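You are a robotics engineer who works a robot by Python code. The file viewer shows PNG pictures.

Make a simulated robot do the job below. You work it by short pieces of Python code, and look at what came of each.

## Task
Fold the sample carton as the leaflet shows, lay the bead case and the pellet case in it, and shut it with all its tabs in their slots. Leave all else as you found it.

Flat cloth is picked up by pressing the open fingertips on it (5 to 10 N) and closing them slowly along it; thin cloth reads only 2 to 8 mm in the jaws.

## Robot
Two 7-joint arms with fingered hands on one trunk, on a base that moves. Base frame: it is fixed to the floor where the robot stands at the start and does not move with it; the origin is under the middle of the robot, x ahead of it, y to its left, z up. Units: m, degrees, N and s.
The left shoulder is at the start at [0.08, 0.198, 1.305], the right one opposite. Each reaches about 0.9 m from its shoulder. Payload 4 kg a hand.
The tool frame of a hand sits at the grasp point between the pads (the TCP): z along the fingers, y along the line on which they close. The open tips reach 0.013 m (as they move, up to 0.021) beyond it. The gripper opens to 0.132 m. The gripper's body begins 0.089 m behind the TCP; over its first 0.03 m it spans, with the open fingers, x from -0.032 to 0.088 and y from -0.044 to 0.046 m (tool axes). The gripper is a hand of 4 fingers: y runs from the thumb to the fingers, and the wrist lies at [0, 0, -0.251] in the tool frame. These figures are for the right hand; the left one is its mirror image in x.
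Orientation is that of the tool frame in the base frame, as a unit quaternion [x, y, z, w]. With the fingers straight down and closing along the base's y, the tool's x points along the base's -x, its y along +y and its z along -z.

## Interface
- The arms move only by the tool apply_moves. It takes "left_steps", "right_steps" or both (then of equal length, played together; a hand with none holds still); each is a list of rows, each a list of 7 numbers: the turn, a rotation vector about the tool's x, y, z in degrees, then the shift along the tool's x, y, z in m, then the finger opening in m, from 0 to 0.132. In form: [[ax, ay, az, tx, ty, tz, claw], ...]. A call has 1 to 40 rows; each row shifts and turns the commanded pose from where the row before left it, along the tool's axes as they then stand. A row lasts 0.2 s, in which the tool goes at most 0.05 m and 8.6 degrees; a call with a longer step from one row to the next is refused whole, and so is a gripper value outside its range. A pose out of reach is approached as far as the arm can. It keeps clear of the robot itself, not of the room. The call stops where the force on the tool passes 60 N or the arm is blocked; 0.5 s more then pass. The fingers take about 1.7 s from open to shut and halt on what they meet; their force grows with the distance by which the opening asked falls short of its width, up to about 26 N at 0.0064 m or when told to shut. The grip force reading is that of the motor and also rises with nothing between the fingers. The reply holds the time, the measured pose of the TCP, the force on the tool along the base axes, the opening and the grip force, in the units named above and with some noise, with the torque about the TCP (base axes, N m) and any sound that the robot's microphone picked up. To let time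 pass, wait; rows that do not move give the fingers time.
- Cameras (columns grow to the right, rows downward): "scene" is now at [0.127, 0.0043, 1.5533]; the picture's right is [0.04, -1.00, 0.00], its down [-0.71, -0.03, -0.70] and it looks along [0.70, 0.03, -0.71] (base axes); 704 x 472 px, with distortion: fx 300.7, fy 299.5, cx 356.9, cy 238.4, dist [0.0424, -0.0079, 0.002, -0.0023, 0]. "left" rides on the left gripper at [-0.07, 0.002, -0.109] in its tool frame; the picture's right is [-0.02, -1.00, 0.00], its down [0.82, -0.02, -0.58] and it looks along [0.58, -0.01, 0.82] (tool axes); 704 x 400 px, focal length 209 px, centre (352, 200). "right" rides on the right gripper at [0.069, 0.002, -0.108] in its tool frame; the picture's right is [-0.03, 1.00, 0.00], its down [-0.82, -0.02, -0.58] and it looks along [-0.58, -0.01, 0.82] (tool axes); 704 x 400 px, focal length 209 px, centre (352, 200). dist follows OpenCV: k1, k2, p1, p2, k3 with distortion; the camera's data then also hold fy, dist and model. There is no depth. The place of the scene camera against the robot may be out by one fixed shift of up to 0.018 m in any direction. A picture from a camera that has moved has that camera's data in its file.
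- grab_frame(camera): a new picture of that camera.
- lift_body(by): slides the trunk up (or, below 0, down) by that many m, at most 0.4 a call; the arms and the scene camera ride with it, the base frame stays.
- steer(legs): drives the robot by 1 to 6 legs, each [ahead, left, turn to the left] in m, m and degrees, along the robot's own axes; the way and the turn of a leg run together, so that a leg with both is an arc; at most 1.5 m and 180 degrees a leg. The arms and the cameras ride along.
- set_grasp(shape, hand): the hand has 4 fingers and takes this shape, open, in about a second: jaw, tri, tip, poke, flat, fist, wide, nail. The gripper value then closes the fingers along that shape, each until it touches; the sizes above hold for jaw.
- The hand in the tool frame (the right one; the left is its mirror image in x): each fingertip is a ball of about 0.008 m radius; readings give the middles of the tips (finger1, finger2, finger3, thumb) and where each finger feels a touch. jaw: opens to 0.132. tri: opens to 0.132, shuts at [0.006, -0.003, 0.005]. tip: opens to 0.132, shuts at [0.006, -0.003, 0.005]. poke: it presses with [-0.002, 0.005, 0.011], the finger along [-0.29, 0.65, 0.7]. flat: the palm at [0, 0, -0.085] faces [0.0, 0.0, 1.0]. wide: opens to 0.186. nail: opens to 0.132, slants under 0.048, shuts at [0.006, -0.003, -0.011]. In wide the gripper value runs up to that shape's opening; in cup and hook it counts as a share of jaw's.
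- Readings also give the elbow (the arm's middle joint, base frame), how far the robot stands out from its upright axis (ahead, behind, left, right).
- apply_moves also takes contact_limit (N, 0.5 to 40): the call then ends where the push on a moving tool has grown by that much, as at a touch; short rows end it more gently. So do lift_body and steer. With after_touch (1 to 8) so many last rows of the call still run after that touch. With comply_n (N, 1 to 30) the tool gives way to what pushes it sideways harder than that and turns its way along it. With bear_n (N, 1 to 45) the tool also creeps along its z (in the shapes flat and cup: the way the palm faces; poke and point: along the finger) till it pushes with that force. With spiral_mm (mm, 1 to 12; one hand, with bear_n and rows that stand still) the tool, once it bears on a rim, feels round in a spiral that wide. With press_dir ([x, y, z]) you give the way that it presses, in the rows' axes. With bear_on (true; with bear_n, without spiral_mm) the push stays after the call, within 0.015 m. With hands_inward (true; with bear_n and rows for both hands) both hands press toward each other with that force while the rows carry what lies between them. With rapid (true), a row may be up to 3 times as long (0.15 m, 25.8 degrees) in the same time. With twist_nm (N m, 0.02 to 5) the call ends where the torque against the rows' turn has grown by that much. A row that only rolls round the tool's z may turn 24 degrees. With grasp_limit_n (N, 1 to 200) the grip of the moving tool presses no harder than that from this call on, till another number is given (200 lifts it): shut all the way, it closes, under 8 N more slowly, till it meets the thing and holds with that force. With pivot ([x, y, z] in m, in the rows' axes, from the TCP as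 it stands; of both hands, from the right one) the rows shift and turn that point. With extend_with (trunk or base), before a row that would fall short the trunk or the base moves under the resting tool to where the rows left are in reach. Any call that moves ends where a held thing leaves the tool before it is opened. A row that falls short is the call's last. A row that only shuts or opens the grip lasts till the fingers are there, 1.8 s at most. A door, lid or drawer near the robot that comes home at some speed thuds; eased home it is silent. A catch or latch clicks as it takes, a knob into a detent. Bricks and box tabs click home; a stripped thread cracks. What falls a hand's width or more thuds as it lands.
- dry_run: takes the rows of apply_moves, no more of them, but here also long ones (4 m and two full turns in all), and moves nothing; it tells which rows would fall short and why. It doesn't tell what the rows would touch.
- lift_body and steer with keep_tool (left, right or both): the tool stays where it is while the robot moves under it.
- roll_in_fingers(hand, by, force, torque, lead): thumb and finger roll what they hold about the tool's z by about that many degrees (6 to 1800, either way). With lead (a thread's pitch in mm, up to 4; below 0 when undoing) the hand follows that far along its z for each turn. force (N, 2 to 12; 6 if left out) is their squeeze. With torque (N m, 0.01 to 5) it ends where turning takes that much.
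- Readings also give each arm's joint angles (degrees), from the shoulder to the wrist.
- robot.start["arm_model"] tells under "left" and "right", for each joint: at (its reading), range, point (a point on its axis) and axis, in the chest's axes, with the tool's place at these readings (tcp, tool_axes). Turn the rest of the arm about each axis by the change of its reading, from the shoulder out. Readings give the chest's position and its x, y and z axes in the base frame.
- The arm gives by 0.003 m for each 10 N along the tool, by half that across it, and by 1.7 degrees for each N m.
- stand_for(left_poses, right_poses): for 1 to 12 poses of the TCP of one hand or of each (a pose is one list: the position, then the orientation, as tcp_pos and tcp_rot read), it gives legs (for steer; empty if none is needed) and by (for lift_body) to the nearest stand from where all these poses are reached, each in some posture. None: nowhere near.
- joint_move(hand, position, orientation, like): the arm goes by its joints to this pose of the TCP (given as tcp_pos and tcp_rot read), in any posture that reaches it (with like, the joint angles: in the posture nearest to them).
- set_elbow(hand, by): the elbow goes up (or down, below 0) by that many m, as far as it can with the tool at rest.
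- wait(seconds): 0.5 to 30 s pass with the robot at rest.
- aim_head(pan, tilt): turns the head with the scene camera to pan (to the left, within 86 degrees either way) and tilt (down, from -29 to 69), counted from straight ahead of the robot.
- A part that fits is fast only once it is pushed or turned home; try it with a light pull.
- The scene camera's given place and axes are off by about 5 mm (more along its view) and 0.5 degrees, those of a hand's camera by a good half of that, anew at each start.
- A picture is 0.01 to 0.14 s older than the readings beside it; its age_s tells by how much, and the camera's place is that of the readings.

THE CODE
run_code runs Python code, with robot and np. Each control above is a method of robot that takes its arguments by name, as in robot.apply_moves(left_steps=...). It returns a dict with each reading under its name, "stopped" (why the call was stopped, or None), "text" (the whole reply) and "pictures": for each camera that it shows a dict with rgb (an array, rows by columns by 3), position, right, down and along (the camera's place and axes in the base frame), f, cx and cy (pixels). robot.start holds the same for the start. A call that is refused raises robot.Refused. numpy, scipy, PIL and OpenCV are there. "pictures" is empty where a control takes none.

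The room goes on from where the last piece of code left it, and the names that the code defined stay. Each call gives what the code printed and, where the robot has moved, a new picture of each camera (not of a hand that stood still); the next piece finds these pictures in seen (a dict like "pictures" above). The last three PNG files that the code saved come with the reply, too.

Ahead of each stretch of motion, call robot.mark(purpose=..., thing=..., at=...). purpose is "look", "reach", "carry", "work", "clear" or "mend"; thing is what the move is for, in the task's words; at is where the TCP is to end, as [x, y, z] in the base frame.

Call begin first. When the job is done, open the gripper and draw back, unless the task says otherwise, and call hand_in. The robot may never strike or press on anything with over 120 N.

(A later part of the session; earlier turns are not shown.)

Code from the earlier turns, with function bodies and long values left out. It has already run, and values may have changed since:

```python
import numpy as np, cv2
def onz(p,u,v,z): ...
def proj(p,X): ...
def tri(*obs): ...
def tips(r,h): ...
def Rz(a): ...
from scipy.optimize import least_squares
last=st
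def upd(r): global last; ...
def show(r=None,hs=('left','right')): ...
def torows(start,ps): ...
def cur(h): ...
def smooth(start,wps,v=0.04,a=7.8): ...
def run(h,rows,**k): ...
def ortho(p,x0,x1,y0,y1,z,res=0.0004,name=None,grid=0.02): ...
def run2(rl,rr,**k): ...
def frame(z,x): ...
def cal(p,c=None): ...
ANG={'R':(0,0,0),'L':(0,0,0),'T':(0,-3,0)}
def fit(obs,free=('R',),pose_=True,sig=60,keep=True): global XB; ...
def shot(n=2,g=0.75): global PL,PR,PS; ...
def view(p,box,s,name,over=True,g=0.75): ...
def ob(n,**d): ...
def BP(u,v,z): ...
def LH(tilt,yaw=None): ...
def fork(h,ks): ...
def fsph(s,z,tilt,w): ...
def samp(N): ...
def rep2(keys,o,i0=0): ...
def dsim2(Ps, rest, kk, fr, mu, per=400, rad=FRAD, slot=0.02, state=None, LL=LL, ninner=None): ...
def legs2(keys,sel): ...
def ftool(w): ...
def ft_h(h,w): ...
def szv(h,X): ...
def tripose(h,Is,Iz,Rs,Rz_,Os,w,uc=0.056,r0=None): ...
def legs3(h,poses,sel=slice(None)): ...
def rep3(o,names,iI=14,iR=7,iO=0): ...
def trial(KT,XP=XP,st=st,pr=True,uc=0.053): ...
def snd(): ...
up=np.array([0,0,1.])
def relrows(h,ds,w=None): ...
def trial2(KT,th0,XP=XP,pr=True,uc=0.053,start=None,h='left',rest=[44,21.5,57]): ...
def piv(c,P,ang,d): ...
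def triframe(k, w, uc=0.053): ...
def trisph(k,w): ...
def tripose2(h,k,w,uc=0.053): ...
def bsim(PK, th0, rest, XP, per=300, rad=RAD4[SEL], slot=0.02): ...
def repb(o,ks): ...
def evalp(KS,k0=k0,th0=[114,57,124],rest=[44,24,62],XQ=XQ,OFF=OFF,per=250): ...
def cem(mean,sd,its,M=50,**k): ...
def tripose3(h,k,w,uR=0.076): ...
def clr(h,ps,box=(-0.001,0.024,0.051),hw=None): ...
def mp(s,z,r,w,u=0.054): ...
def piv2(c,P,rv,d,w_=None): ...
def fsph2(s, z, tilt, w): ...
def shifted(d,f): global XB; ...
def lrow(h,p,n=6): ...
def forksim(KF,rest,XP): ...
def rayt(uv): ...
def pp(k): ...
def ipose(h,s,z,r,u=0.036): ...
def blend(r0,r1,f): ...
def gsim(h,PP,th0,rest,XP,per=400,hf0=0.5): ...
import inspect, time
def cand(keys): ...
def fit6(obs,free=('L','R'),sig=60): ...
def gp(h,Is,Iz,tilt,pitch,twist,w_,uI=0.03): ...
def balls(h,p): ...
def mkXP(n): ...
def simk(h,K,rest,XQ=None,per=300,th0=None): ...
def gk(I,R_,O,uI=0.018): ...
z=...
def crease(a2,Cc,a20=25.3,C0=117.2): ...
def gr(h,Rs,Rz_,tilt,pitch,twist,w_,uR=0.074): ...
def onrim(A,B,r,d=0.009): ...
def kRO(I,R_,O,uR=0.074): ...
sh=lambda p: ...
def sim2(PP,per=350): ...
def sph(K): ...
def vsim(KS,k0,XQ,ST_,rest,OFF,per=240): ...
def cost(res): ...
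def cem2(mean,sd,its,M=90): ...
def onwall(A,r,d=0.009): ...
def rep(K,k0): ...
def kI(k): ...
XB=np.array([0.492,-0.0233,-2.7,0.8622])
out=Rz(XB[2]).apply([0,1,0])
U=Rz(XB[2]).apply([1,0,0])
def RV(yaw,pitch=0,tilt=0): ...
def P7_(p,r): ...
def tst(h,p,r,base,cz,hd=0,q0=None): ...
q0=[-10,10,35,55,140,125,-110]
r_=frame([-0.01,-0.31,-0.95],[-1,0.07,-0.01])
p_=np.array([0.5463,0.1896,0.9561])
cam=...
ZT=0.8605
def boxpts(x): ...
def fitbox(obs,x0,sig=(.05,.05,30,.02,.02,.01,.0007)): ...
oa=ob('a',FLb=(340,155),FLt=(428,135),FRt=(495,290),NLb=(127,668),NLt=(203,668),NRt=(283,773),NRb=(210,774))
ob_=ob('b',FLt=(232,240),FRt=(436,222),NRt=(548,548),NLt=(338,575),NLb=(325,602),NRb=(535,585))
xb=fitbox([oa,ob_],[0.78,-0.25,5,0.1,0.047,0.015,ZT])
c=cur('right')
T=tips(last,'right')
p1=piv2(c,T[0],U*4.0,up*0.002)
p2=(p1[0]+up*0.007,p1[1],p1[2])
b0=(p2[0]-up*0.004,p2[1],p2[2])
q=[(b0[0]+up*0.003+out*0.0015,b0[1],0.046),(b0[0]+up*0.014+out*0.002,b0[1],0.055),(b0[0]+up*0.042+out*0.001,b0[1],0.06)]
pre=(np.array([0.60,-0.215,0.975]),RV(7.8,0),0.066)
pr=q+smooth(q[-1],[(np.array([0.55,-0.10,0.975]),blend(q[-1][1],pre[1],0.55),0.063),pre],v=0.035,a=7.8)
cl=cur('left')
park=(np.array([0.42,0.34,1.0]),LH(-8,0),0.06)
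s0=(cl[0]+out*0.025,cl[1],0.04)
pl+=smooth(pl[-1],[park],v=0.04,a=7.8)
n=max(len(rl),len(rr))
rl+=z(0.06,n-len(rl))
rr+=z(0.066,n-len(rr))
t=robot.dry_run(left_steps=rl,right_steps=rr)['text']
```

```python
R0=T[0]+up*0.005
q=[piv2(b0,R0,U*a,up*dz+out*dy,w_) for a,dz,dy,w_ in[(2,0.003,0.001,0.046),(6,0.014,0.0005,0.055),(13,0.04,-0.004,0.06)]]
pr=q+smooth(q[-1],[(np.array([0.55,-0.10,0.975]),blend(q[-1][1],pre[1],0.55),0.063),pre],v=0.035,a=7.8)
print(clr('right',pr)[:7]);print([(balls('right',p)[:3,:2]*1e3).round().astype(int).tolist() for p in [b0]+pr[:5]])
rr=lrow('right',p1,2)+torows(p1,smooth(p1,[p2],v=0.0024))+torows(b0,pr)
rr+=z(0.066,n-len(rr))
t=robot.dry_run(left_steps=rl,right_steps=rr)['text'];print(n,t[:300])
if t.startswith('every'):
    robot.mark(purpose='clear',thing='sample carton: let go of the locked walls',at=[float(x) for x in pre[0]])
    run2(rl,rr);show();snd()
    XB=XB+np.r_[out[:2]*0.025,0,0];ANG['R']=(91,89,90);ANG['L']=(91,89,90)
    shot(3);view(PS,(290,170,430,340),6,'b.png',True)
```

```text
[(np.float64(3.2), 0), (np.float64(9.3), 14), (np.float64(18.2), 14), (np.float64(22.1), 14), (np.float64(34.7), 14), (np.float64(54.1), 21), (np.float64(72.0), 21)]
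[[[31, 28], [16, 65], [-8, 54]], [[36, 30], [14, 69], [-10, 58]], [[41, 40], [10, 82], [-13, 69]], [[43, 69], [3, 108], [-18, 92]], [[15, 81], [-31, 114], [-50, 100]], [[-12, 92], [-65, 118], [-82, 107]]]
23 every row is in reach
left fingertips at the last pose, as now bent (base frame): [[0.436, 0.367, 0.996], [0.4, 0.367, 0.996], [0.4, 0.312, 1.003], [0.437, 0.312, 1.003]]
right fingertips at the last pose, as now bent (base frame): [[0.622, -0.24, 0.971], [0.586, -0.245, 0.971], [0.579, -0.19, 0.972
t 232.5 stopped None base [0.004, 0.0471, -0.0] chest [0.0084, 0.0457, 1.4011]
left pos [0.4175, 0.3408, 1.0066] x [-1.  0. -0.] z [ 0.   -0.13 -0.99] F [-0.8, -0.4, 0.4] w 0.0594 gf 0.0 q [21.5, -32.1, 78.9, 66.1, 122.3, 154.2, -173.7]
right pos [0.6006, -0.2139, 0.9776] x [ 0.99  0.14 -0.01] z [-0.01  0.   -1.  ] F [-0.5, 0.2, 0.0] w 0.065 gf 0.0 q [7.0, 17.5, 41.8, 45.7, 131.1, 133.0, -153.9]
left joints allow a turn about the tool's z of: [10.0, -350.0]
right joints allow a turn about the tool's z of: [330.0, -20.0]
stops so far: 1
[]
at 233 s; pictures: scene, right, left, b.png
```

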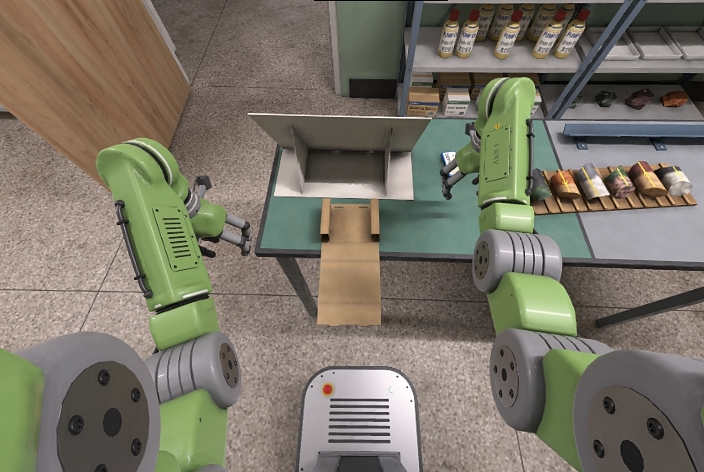

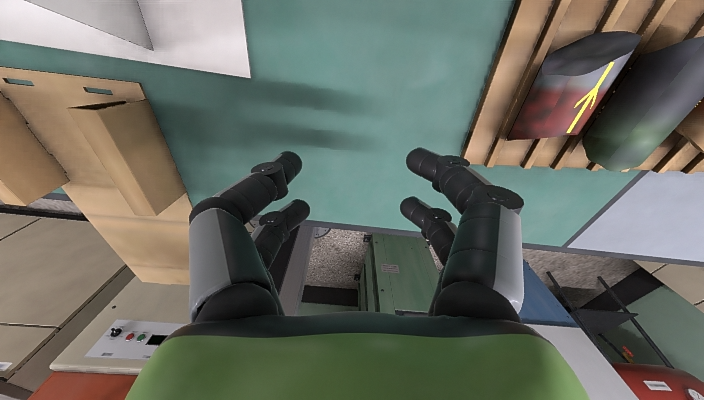

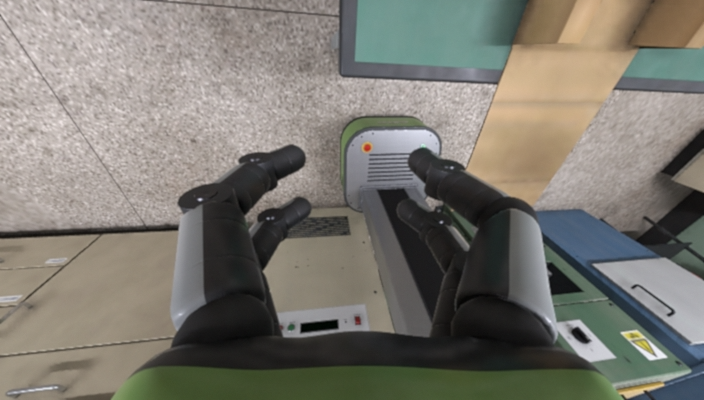

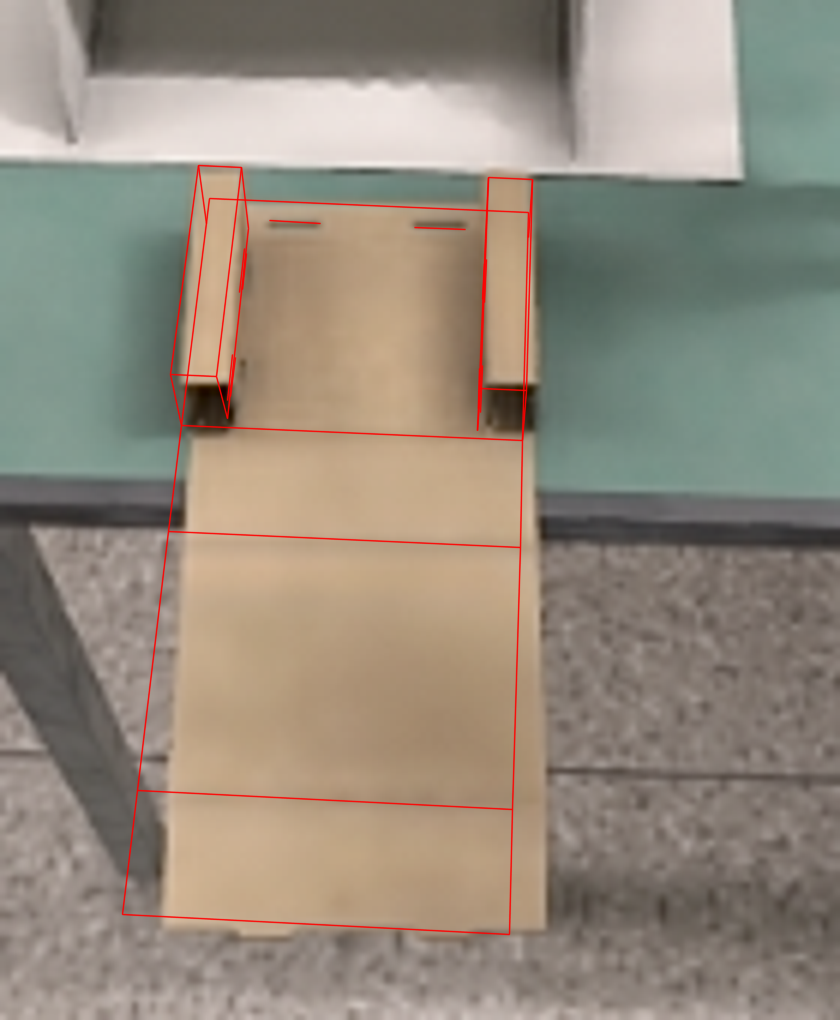

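```python
view(PS,(290,170,430,340),6,'b.png',False);view(PR,(0,50,220,300),4,'a.png',False)
ob_=ob('b',LCn=(227,384),LBn=(183,384),RCn=(485,384),RBn=(538,385),bNL=(191,434),bNR=(534,434),LBf=(201,171),LCf=(243,171),RCf=(486,174),RBf=(531,175),T3L=(162,929),T3R=(546,929))
fit([ob_],free=('L','R','T'))
robot.mark(purpose='reach',thing='bead case',at=[0.742,-0.214,0.977])
upd(robot.steer(legs=[[0.14,0,0]]));show()
shot(4);view(PR,(200,0,520,240),3,'a.png',False)
```

```text
pose [ 0.4959 -0.0039 -0.1098  0.8622] {'L': array([91.8, 86.1, 90. ]), 'R': array([92.7, 87.1, 90. ]), 'T': array([ 1.6, -7.1, -3. ])} rms 0.21
t 234.7 stopped None base [0.1469, 0.046, 0.3] chest [0.1515, 0.0461, 1.4019]
left pos [0.5579, 0.3404, 1.0042] x [-1.  0. -0.] z [-0.   -0.13 -0.99] F [-0.8, -0.3, 0.2] w 0.0594 gf 0.0 q [21.5, -32.1, 78.9, 66.1, 122.3, 154.2, -173.8]
right pos [0.7411, -0.214, 0.9769] x [ 0.99  0.14 -0.01] z [-0.01  0.   -1.  ] F [0.1, 0.4, 0.0] w 0.065 gf 0.1 q [7.0, 17.8, 41.8, 45.3, 130.9, 133.2, -154.0]
stops so far: 1
at 235 s; pictures: scene, right, left, b.png, a.png
```

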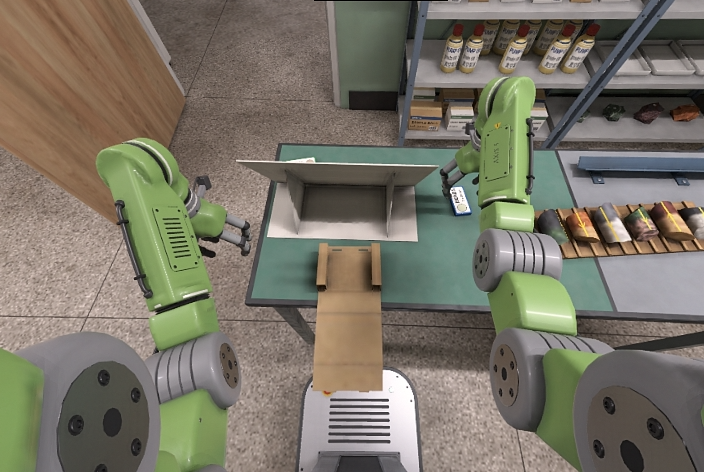

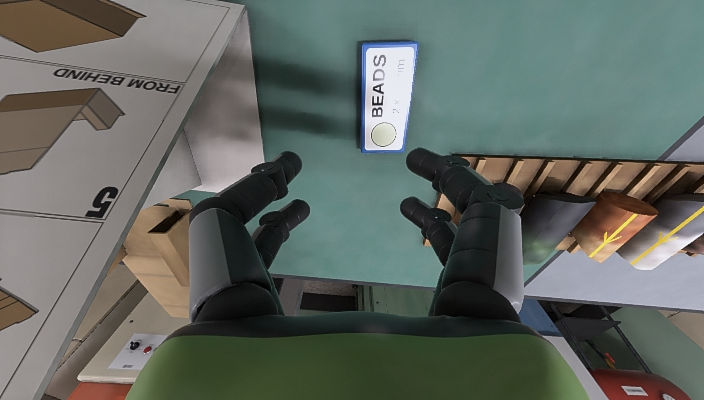

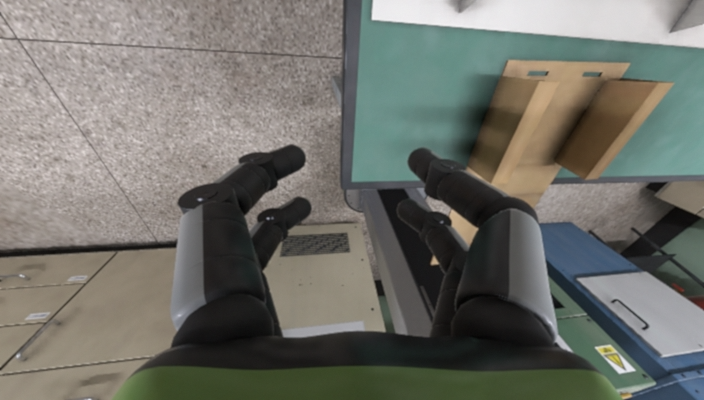

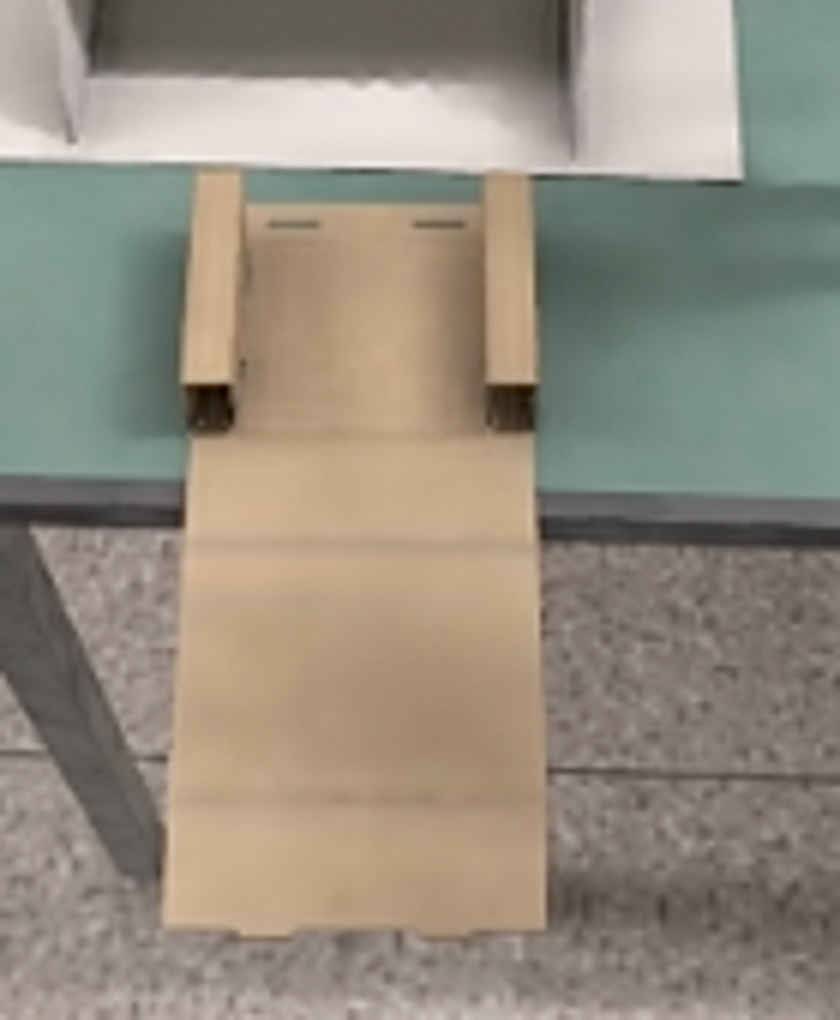

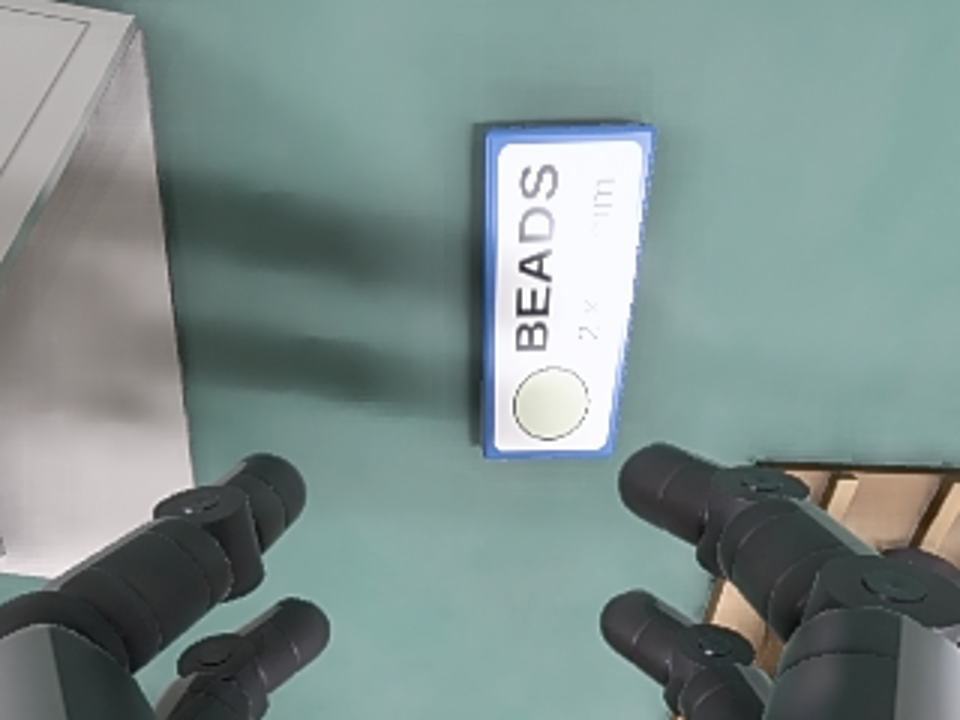

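```python
oa=ob('a',FLt=(486,127),FRt=(657,124),NLt=(485,459),NRt=(613,457))
xb=fitbox([oa],[0.778,-0.242,7.8,0.097,0.047,0.012,0.861],sig=(.05,.05,30,.01,.01,.001,.0005))
c=cur('right');G=(np.array([xb[0],xb[1],0.8757]),RV(xb[2]),0.064)
ps=smooth(c,[(G[0]+[-0.003,0.002,0.04],G[1],0.064),(G[0]+up*0.006,G[1],0.064)],v=0.02)+[G]
rows=torows(c,ps);t=robot.dry_run(right_steps=rows)['text'];print(len(rows),t[:300])
if t.startswith('every'):
    robot.mark(purpose='reach',thing='bead case',at=[float(x) for x in G[0]])
    run('right',rows);show(hs=('right',));print(tips(last,'right').round(4))
    shot(3);view(PR,(200,40,520,300),3,'a.png',False)
```

```text
[ 0.7753 -0.2421  7.4605  0.0973  0.047   0.012   0.861 ] rms 0.09
7 every row is in reach
right fingertips at the last pose, as now bent (base frame): [[0.798, -0.28, 0.871], [0.763, -0.286, 0.87], [0.752, -0.205, 0.871], [0.788, -0.201, 0.871]]
t 236.5 stopped None base [0.1467, 0.0459, 0.3] chest [0.1442, 0.0474, 1.4005]
right pos [0.7748, -0.241, 0.8862] x [0.99 0.13 0.  ] z [-0.    0.02 -1.  ] F [-3.6, 0.1, 17.7] w 0.0641 gf 0.1 q [9.7, 37.8, 14.7, 33.2, 148.3, 104.0, -139.9]
right_touch: [-, -, [-0.0199, -0.0401, 0.0118], -]
right joints allow a turn about the tool's z of: [310.0, -30.0]
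stops so far: 1
[[ 0.7977 -0.278   0.8802]
 [ 0.7619 -0.2822  0.879 ]
 [ 0.7518 -0.2047  0.884 ]
 [ 0.7866 -0.1986  0.8827]]
at 236 s; pictures: scene, right, a.png
```

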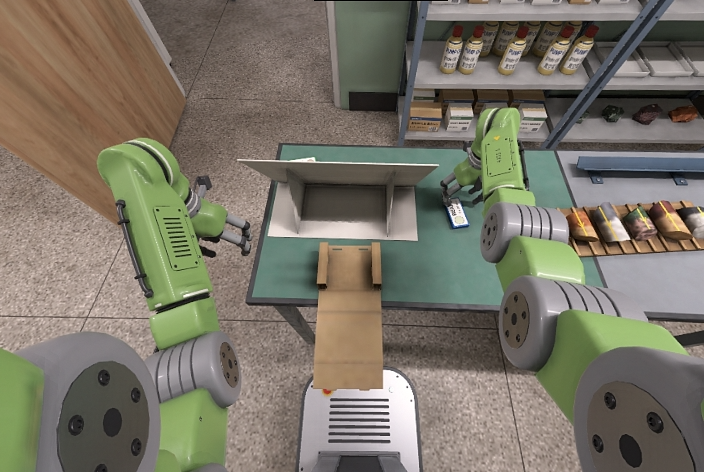

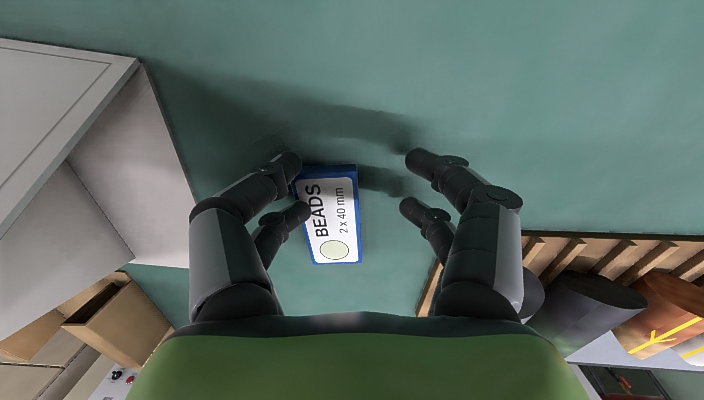

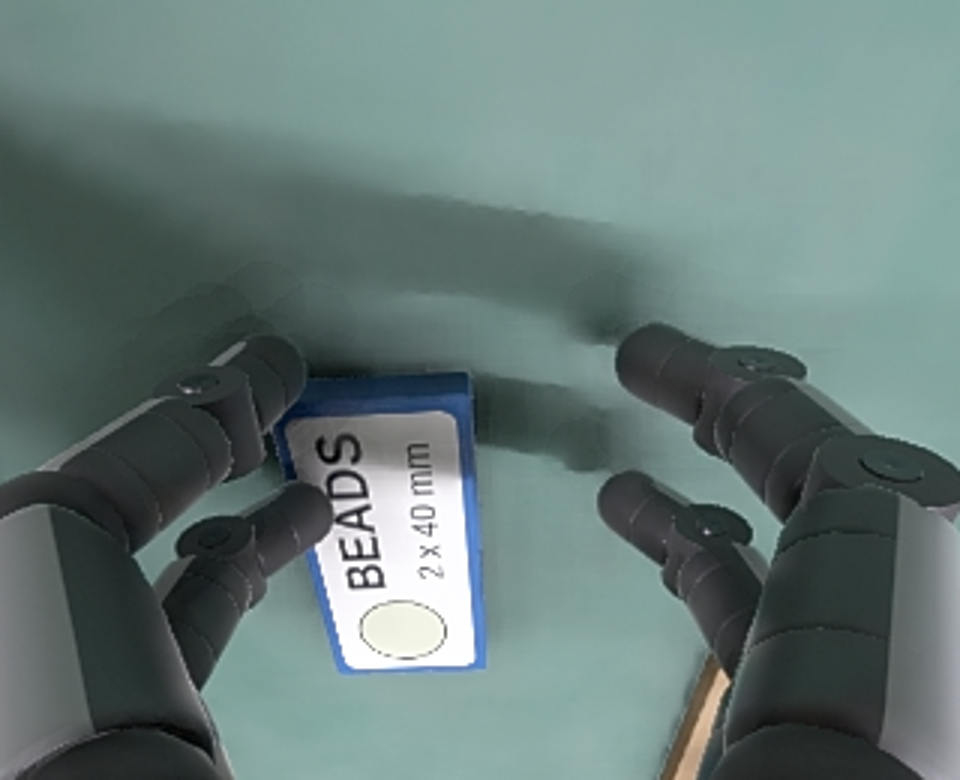

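```python
print(last['text'][-420:])
view(PS,(425,175,490,240),13,'b.png',False)
oa=ob('a',FRt=(473,393),FRb=(469,372),NLt=(339,673),NRt=(487,667))
xb2=fitbox([oa],[0.73,-0.225,7.8,0.0973,0.047,0.012,0.861],sig=(.05,.05,30,.001,.001,.002,.0005))
```

```text
48.3, 104.0, -139.9]
right_elbow: [0.4818, -0.1917, 1.1951]
right joints allow a turn about the tool's z of: [310.0, -30.0]
trunk travel left (down, up): [-0.811, 0.029]
robot x, y, heading: [0.1467, 0.0459, 0.3]
stands out: [0.727, 0.275, 0.382, 0.36]
chest position: [0.1442, 0.0474, 1.4005]
chest axes: [[1.0, 0.0004, 0.0004], [-0.0004, 1.0, -0.001], [-0.0004, 0.001, 1.0]]
head pan, tilt: [0.0, 62.0]
stops so far: 1
[ 0.7323 -0.227   9.5673  0.0971  0.0471  0.0111  0.861 ] rms 0.32
at 236 s; pictures: b.png
```

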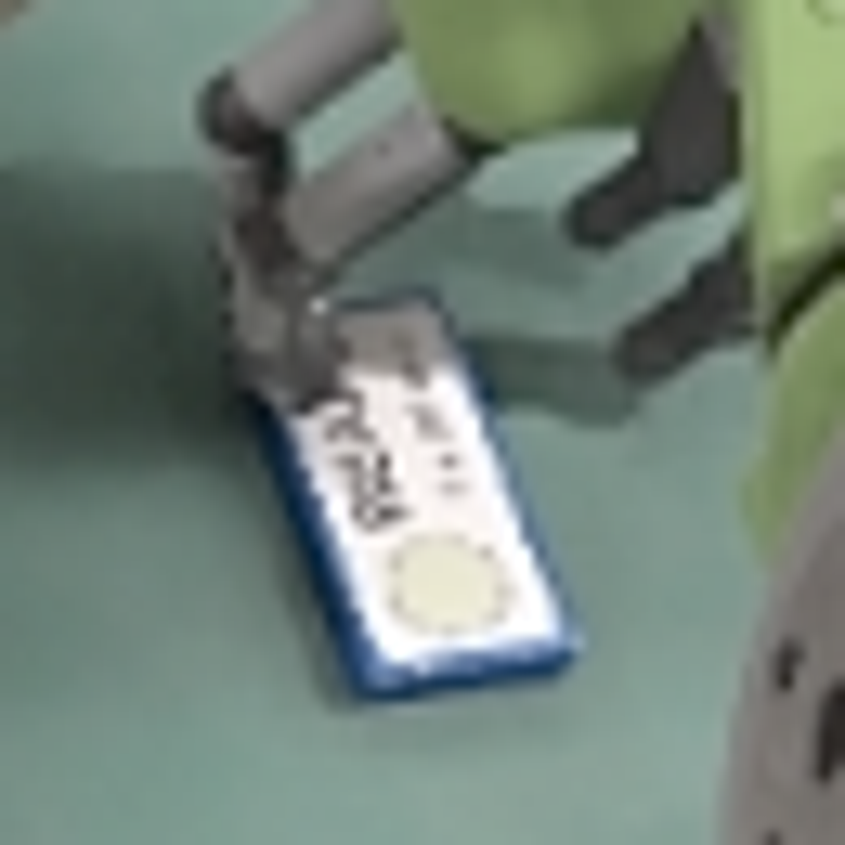

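```python
c=G;G2=(np.array([xb2[0],xb2[1],0.8757]),RV(xb2[2]),0.064)
ps=[(c[0]+up*0.009,c[1],0.064),(c[0]+up*0.018,c[1],0.064)]
ps+=smooth(ps[-1],[((c[0]+G2[0])/2+up*0.021,blend(c[1],G2[1],0.5),0.064),(G2[0]+up*0.019,G2[1],0.064)],v=0.012)+[(G2[0]+up*d,G2[1],0.064) for d in(0.014,0.008,0.003,0)]
robot.mark(purpose='mend',thing='bead case',at=[float(x) for x in G2[0]])
run('right',torows(c,ps));show(hs=('right',));print(tips(last,'right').round(4))
shot(3);view(PR,(200,40,520,300),3,'a.png',False)
```

```text
t 238.8 stopped None base [0.1467, 0.0459, 0.3] chest [0.1462, 0.046, 1.401]
right pos [0.7321, -0.2263, 0.8769] x [0.99 0.16 0.  ] z [ 0. -0. -1.] F [0.0, -0.9, -0.4] w 0.0643 gf 0.0 q [8.5, 19.7, 26.7, 45.9, 143.2, 112.5, -144.6]
right joints allow a turn about the tool's z of: [320.0, -30.0]
stops so far: 1
[[ 0.7563 -0.2626  0.8716]
 [ 0.7207 -0.268   0.8704]
 [ 0.7083 -0.1898  0.8721]
 [ 0.7425 -0.1836  0.8726]]
at 239 s; pictures: scene, right, a.png
```

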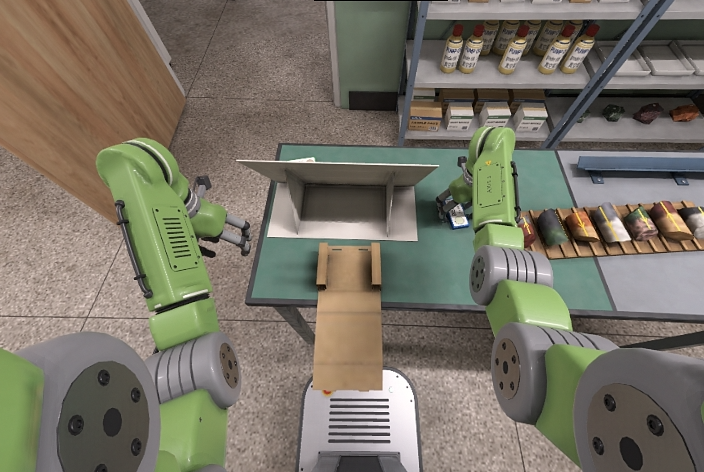

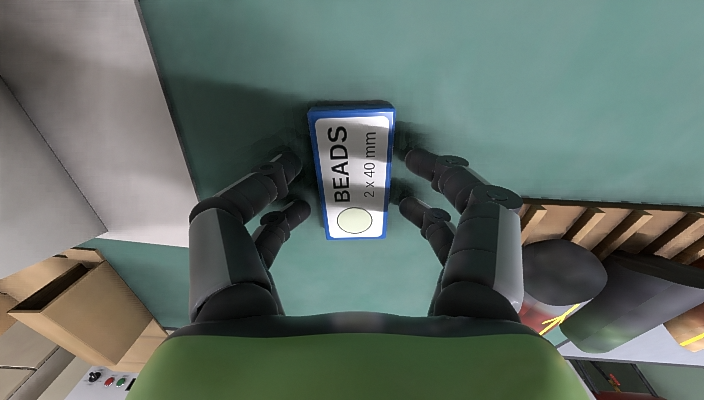

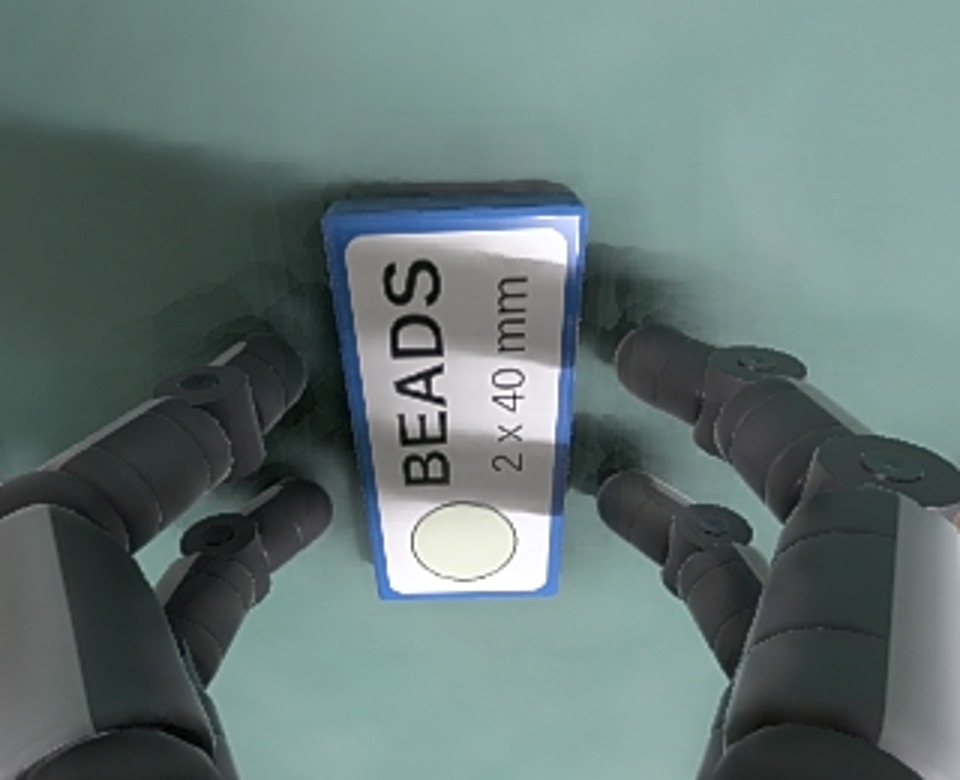

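```python
robot.mark(purpose='reach',thing='bead case',at=[0.732,-0.226,0.8745])
run('right',relrows('right',[-up*0.0023],0.064)+[[0,0,0,0,0,0,0.036]],grasp_limit_n=12);show(hs=('right',));print(tips(last,'right').round(4))
shot(3);view(PR,(200,40,520,300),3,'a.png',False);view(PL,(440,30,704,220),4,'b.png',False)
```

```text
t 239.9 stopped None base [0.1468, 0.0459, 0.3] chest [0.1466, 0.0459, 1.401]
right pos [0.7316, -0.2272, 0.8741] x [ 0.99  0.16 -0.  ] z [ 0. -0. -1.] F [-0.4, 0.9, 1.3] w 0.0434 gf 12.1 q [8.5, 20.0, 26.2, 45.6, 143.4, 111.8, -144.3]
right_touch: [[0.0181, 0.024, 0.0048], [-0.0195, 0.0246, 0.0072], [-0.018, -0.0237, 0.0045], [0.0178, -0.0242, 0.0043]]
right joints allow a turn about the tool's z of: [320.0, -30.0]
stops so far: 1
[[ 0.7543 -0.253   0.8697]
 [ 0.7191 -0.2597  0.8698]
 [ 0.7089 -0.2015  0.8698]
 [ 0.7451 -0.1972  0.8687]]
at 240 s; pictures: scene, right, a.png, b.png
```

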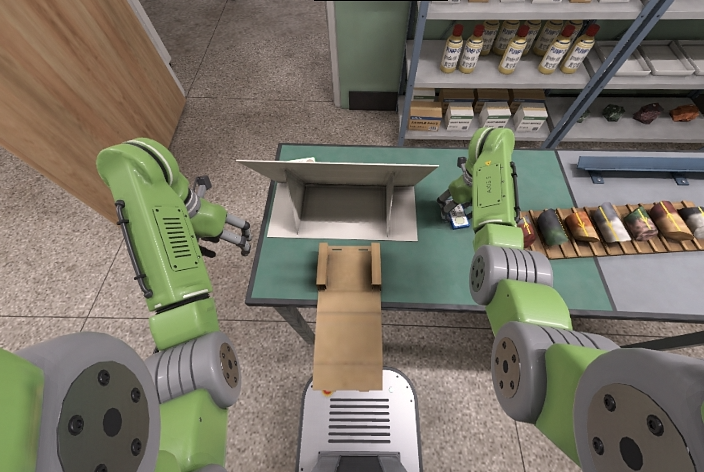

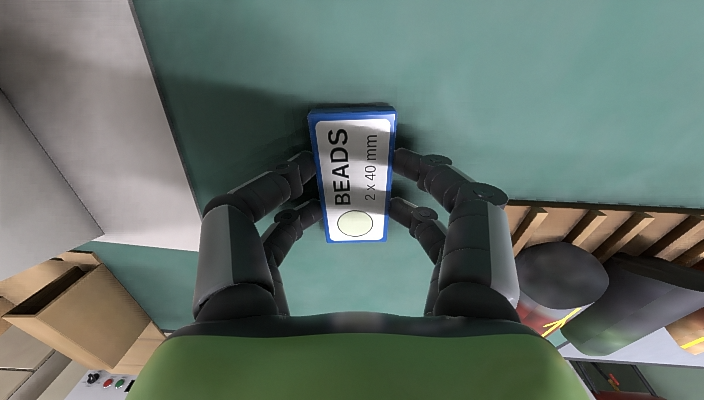

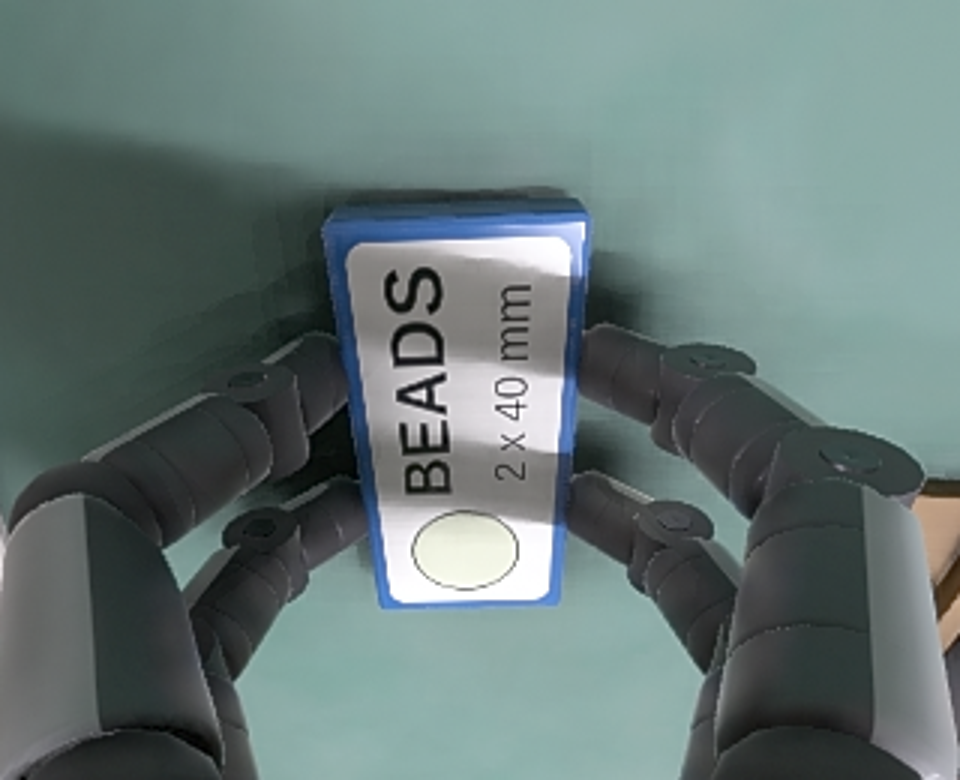

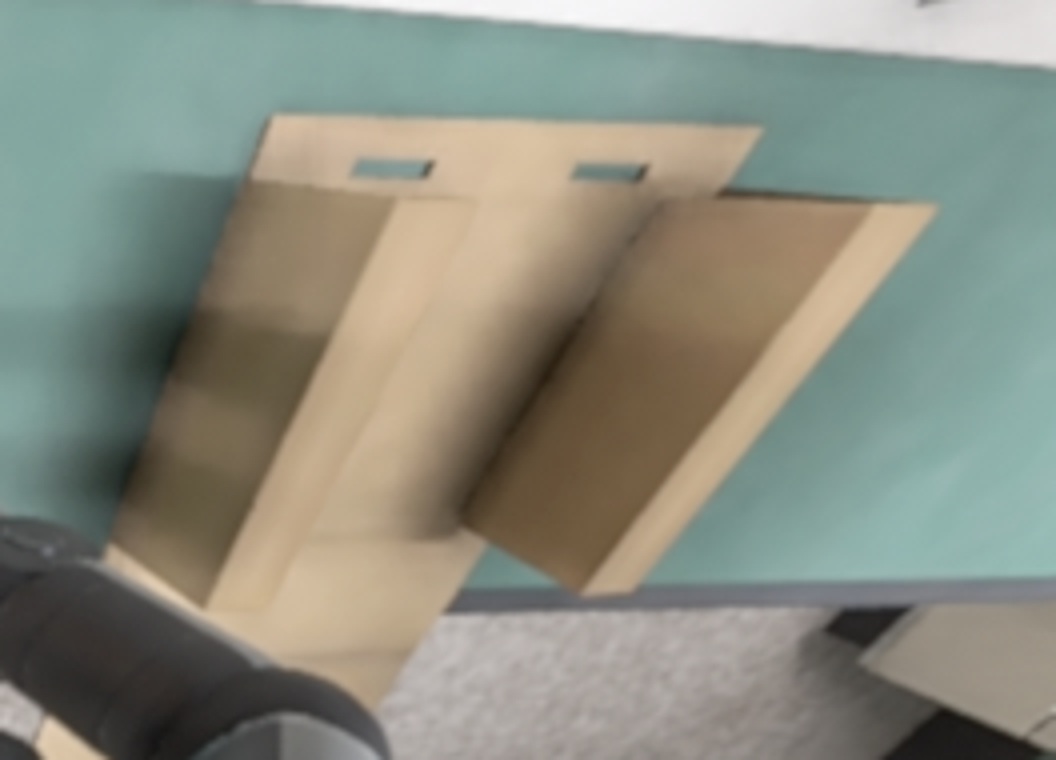

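```python
oa=ob('a',FLt=(321,222),FRt=(592,214),NLt=(381,609),NRt=(559,606))
xh=fitbox([oa],[0.7316,-0.227,9.5,0.0973,0.047,0.012,0.861],sig=(.05,.05,30,.001,.001,.002,.0005))
c=cur('right');OFFB=c[1].inv().apply(np.array([xh[0],xh[1],0.861])-c[0]);print('case in tool',OFFB.round(4),'yaw',xh[2],np.degrees(np.arctan2(*c[1].apply([1,0,0])[[1,0]])))
ob_=ob('b',bFL=(272,115),bFR=(764,127),LAf=(247,181),LBf=(394,198),LBn=(206,607),RAf=(721,191),RCf=(874,204),RBf=(938,205),RCn=(581,595),RBn=(634,592),LF0=(356,168),LF1=(432,170),RF1=(574,172),RF0=(644,172))
fit([ob_],free=('L','R'))
out=Rz(XB[2]).apply([0,1,0]);U=Rz(XB[2]).apply([1,0,0])
H1=(BP(0.083,0.079,0.945),RV(XB[2]-90),0.036)
wp=[(c[0]+[-0.006,0,0.035],c[1],0.036),(np.array([0.665,-0.215,0.95]),RV(-15),0.036),(np.array([0.585,-0.10,0.96]),RV(-58),0.036),H1]
ps=smooth(c,wp,v=0.03,a=7.8);rows=torows(c,ps);t=robot.dry_run(right_steps=rows)['text'];print(len(rows),t[:300])
if t.startswith('every'):
    robot.mark(purpose='carry',thing='bead case',at=[float(x) for x in H1[0]])
    run('right',rows);show(hs=('right',));snd()
    shot(4);view(PR,(150,0,560,320),2.6,'a.png',True)
```

```text
[ 0.7315 -0.229   9.7935  0.0971  0.0472  0.0117  0.861 ] rms 0.19
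case in tool [-0.0004  0.0017  0.0131] yaw 9.793476636875935 9.403579211665463
pose [ 0.499  -0.0024  0.2611  0.8622] {'L': array([90.8, 86.1, 90. ]), 'R': array([92.6, 87.6, 90. ])} rms 0.59
16 every row is in reach
right fingertips at the last pose, as now bent (base frame): [[0.553, 0.058, 0.941], [0.552, 0.094, 0.941], [0.611, 0.094, 0.941], [0.611, 0.058, 0.941]]
t 244.3 stopped None base [0.1468, 0.0459, 0.3] chest [0.1468, 0.0459, 1.4049]
right pos [0.5838, 0.0746, 0.9467] x [ 0.01 -1.   -0.  ] z [ 0.  0. -1.] F [0.4, 0.3, -0.6] w 0.0435 gf 11.8 q [-32.3, 2.8, 28.1, 82.4, 119.6, 148.5, -28.7]
right_touch: [[0.0182, 0.024, 0.0047], [-0.0176, 0.0251, 0.0047], [-0.0175, -0.0233, 0.0045], [0.018, -0.0238, 0.0046]]
right joints allow a turn about the tool's z of: [210.0, -160.0]
stops so far: 1
[]
at 244 s; pictures: scene, right, a.png
```

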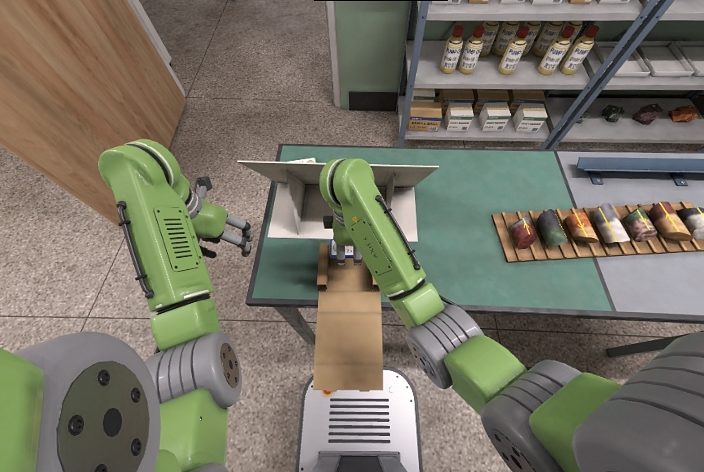

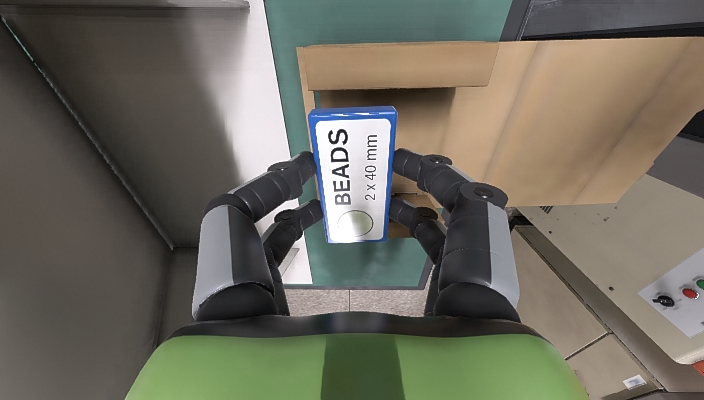

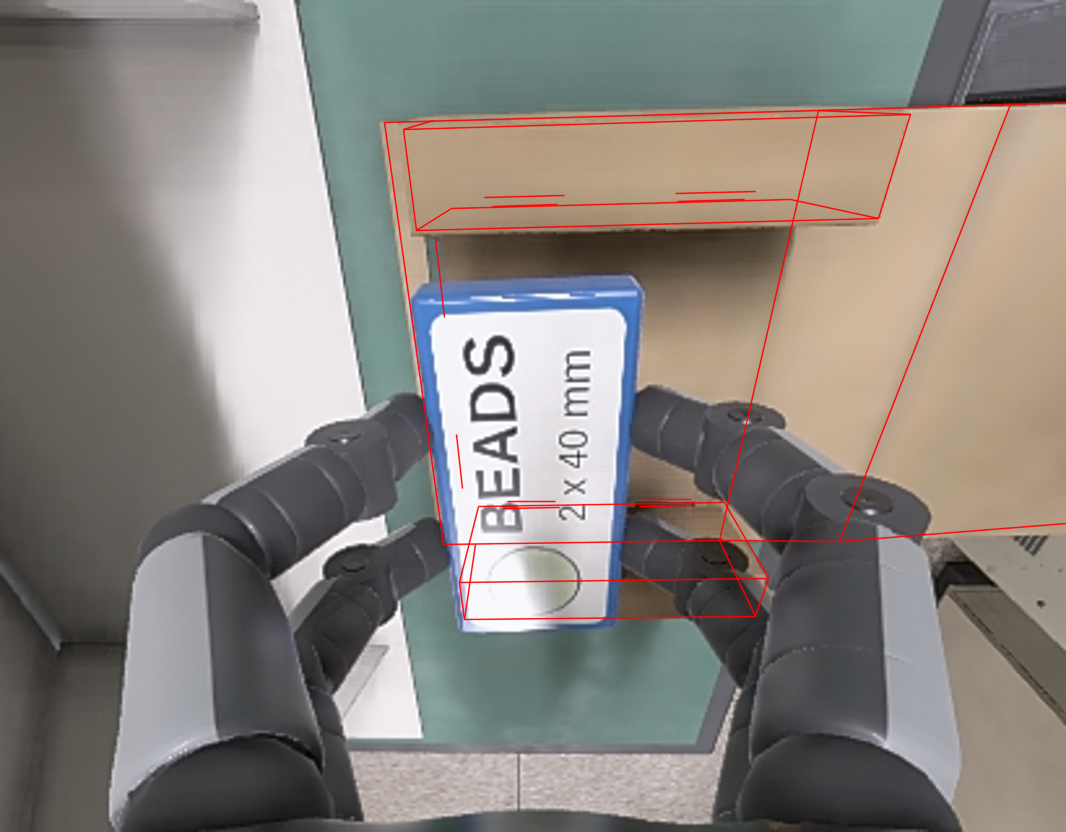

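```python
view(PR,(150,0,560,320),2.6,'a.png',False)
oa=ob('a',bFR=(379,121),RBf=(398,131),RCf=(413,234),RCn=(877,222),RBn=(910,114),LCn=(768,578),LBn=(757,616))
fit([oa],free=('L','R'))
out=Rz(XB[2]).apply([0,1,0]);U=Rz(XB[2]).apply([1,0,0])
c=cur('right');r_=RV(XB[2]-90.4);D1=(BP(0.0855,0.079,0.8628)-r_.apply(OFFB),r_,0.036);print(c[0],D1[0])
ps=smooth(c,[(D1[0]+up*0.052,r_,0.036),(D1[0]+up*0.007,r_,0.036)],v=0.013)+[(D1[0]+up*0.002,r_,0.036),D1]
robot.mark(purpose='carry',thing='bead case',at=[float(x) for x in D1[0]])
run('right',torows(c,ps));show(hs=('right',));snd()
shot(3);view(PR,(150,0,560,320),2.6,'a.png',True)
```

```text
pose [ 0.4998 -0.0033  0.5671  0.8622] {'L': array([89.7, 87.5, 90. ]), 'R': array([93.7, 83.5, 90. ])} rms 0.47
[0.5838 0.0746 0.9467] [0.5861 0.0761 0.8759]
t 246.0 stopped None base [0.1468, 0.0459, 0.3] chest [0.1466, 0.0459, 1.4039]
right pos [0.5845, 0.0776, 0.8767] x [ 0. -1. -0.] z [-0.  0. -1.] F [-0.3, 0.4, 3.1] w 0.0437 gf 12.2 q [-32.4, 7.3, 15.4, 80.0, 134.0, 128.9, -13.8]
right_touch: [[0.0187, 0.0253, 0.0064], [-0.0177, 0.025, 0.0058], [-0.0178, -0.0237, 0.0047], [0.0183, -0.0238, 0.0052]]
right joints allow a turn about the tool's z of: [180.0, -160.0]
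stops so far: 1
[]
at 246 s; pictures: scene, right, a.png
```

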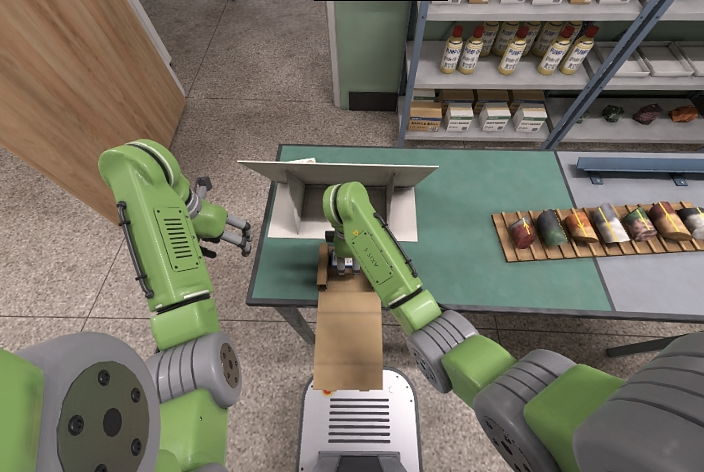

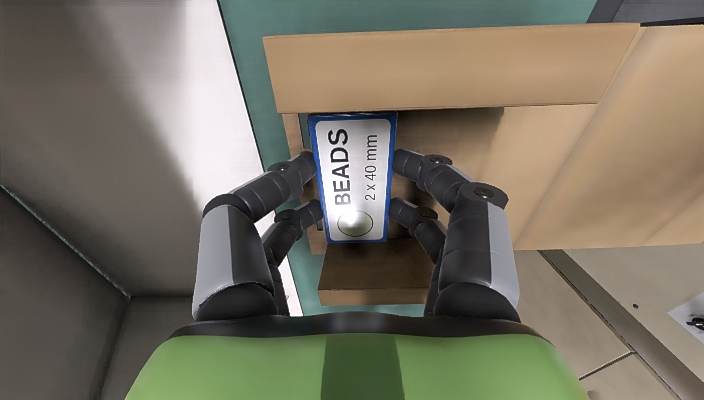

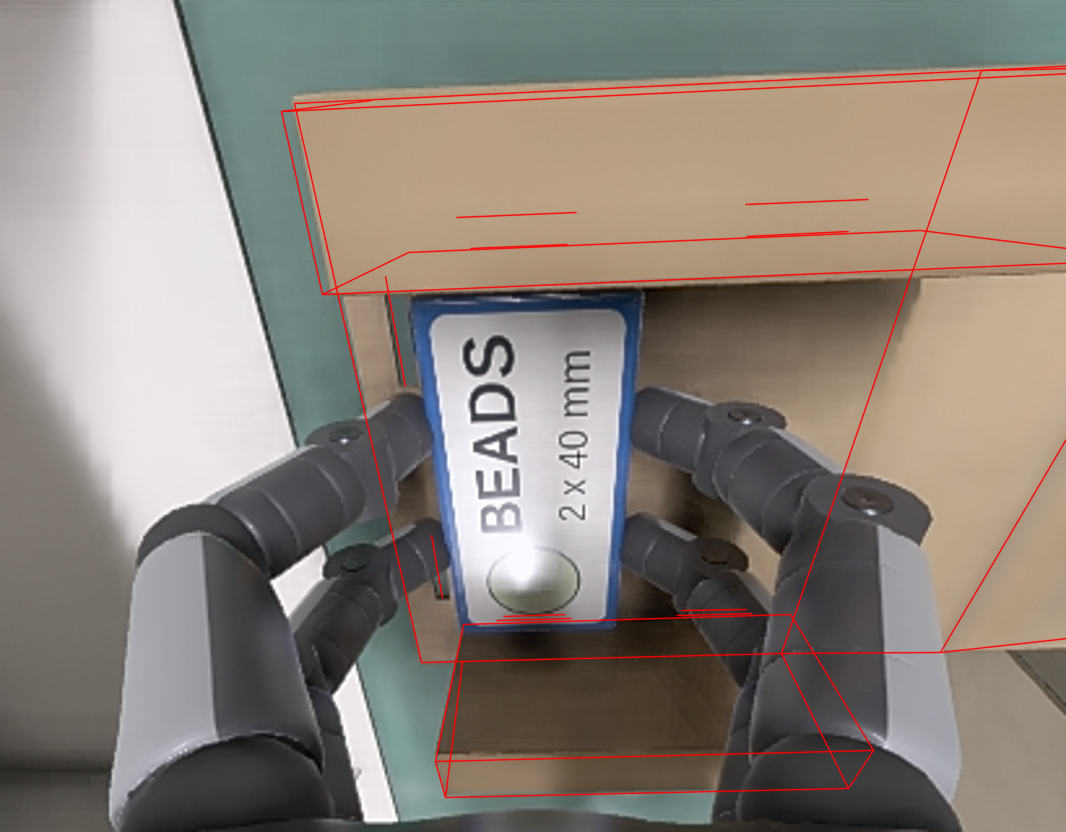

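```python
c=cur('right')
ps=[(c[0],c[1],0.056),(c[0]+up*0.008,c[1],0.058),(c[0]+up*0.035,c[1],0.06),(c[0]+up*0.07+[-0.005,0,0],c[1],0.064),(c[0]+up*0.095+[-0.02,0,0],c[1],0.064)]
robot.mark(purpose='clear',thing='bead case',at=[float(x) for x in ps[-1][0]])
run('right',torows(c,ps));show(hs=('right',));snd()
shot(3);view(PR,(150,0,560,320),2.6,'a.png',True)
for uv in[(113,223),(185,103),(0,135)]: print(onz(cal(PS),*uv,0.0).round(2))
```

```text
t 248.3 stopped None base [0.1467, 0.0459, 0.3] chest [0.1463, 0.046, 1.4038]
right pos [0.5642, 0.0789, 0.9714] x [-0. -1. -0.] z [ 0.  0. -1.] F [0.7, -0.6, -0.4] w 0.0638 gf 0.1 q [-34.1, -2.0, 36.2, 82.5, 111.5, 157.9, -34.5]
right joints allow a turn about the tool's z of: [210.0, -160.0]
stops so far: 1
[]
[1.2  1.54 0.  ]
[2.29 1.4  0.  ]
[1.92 2.58 0.  ]
at 248 s; pictures: scene, right, a.png
```

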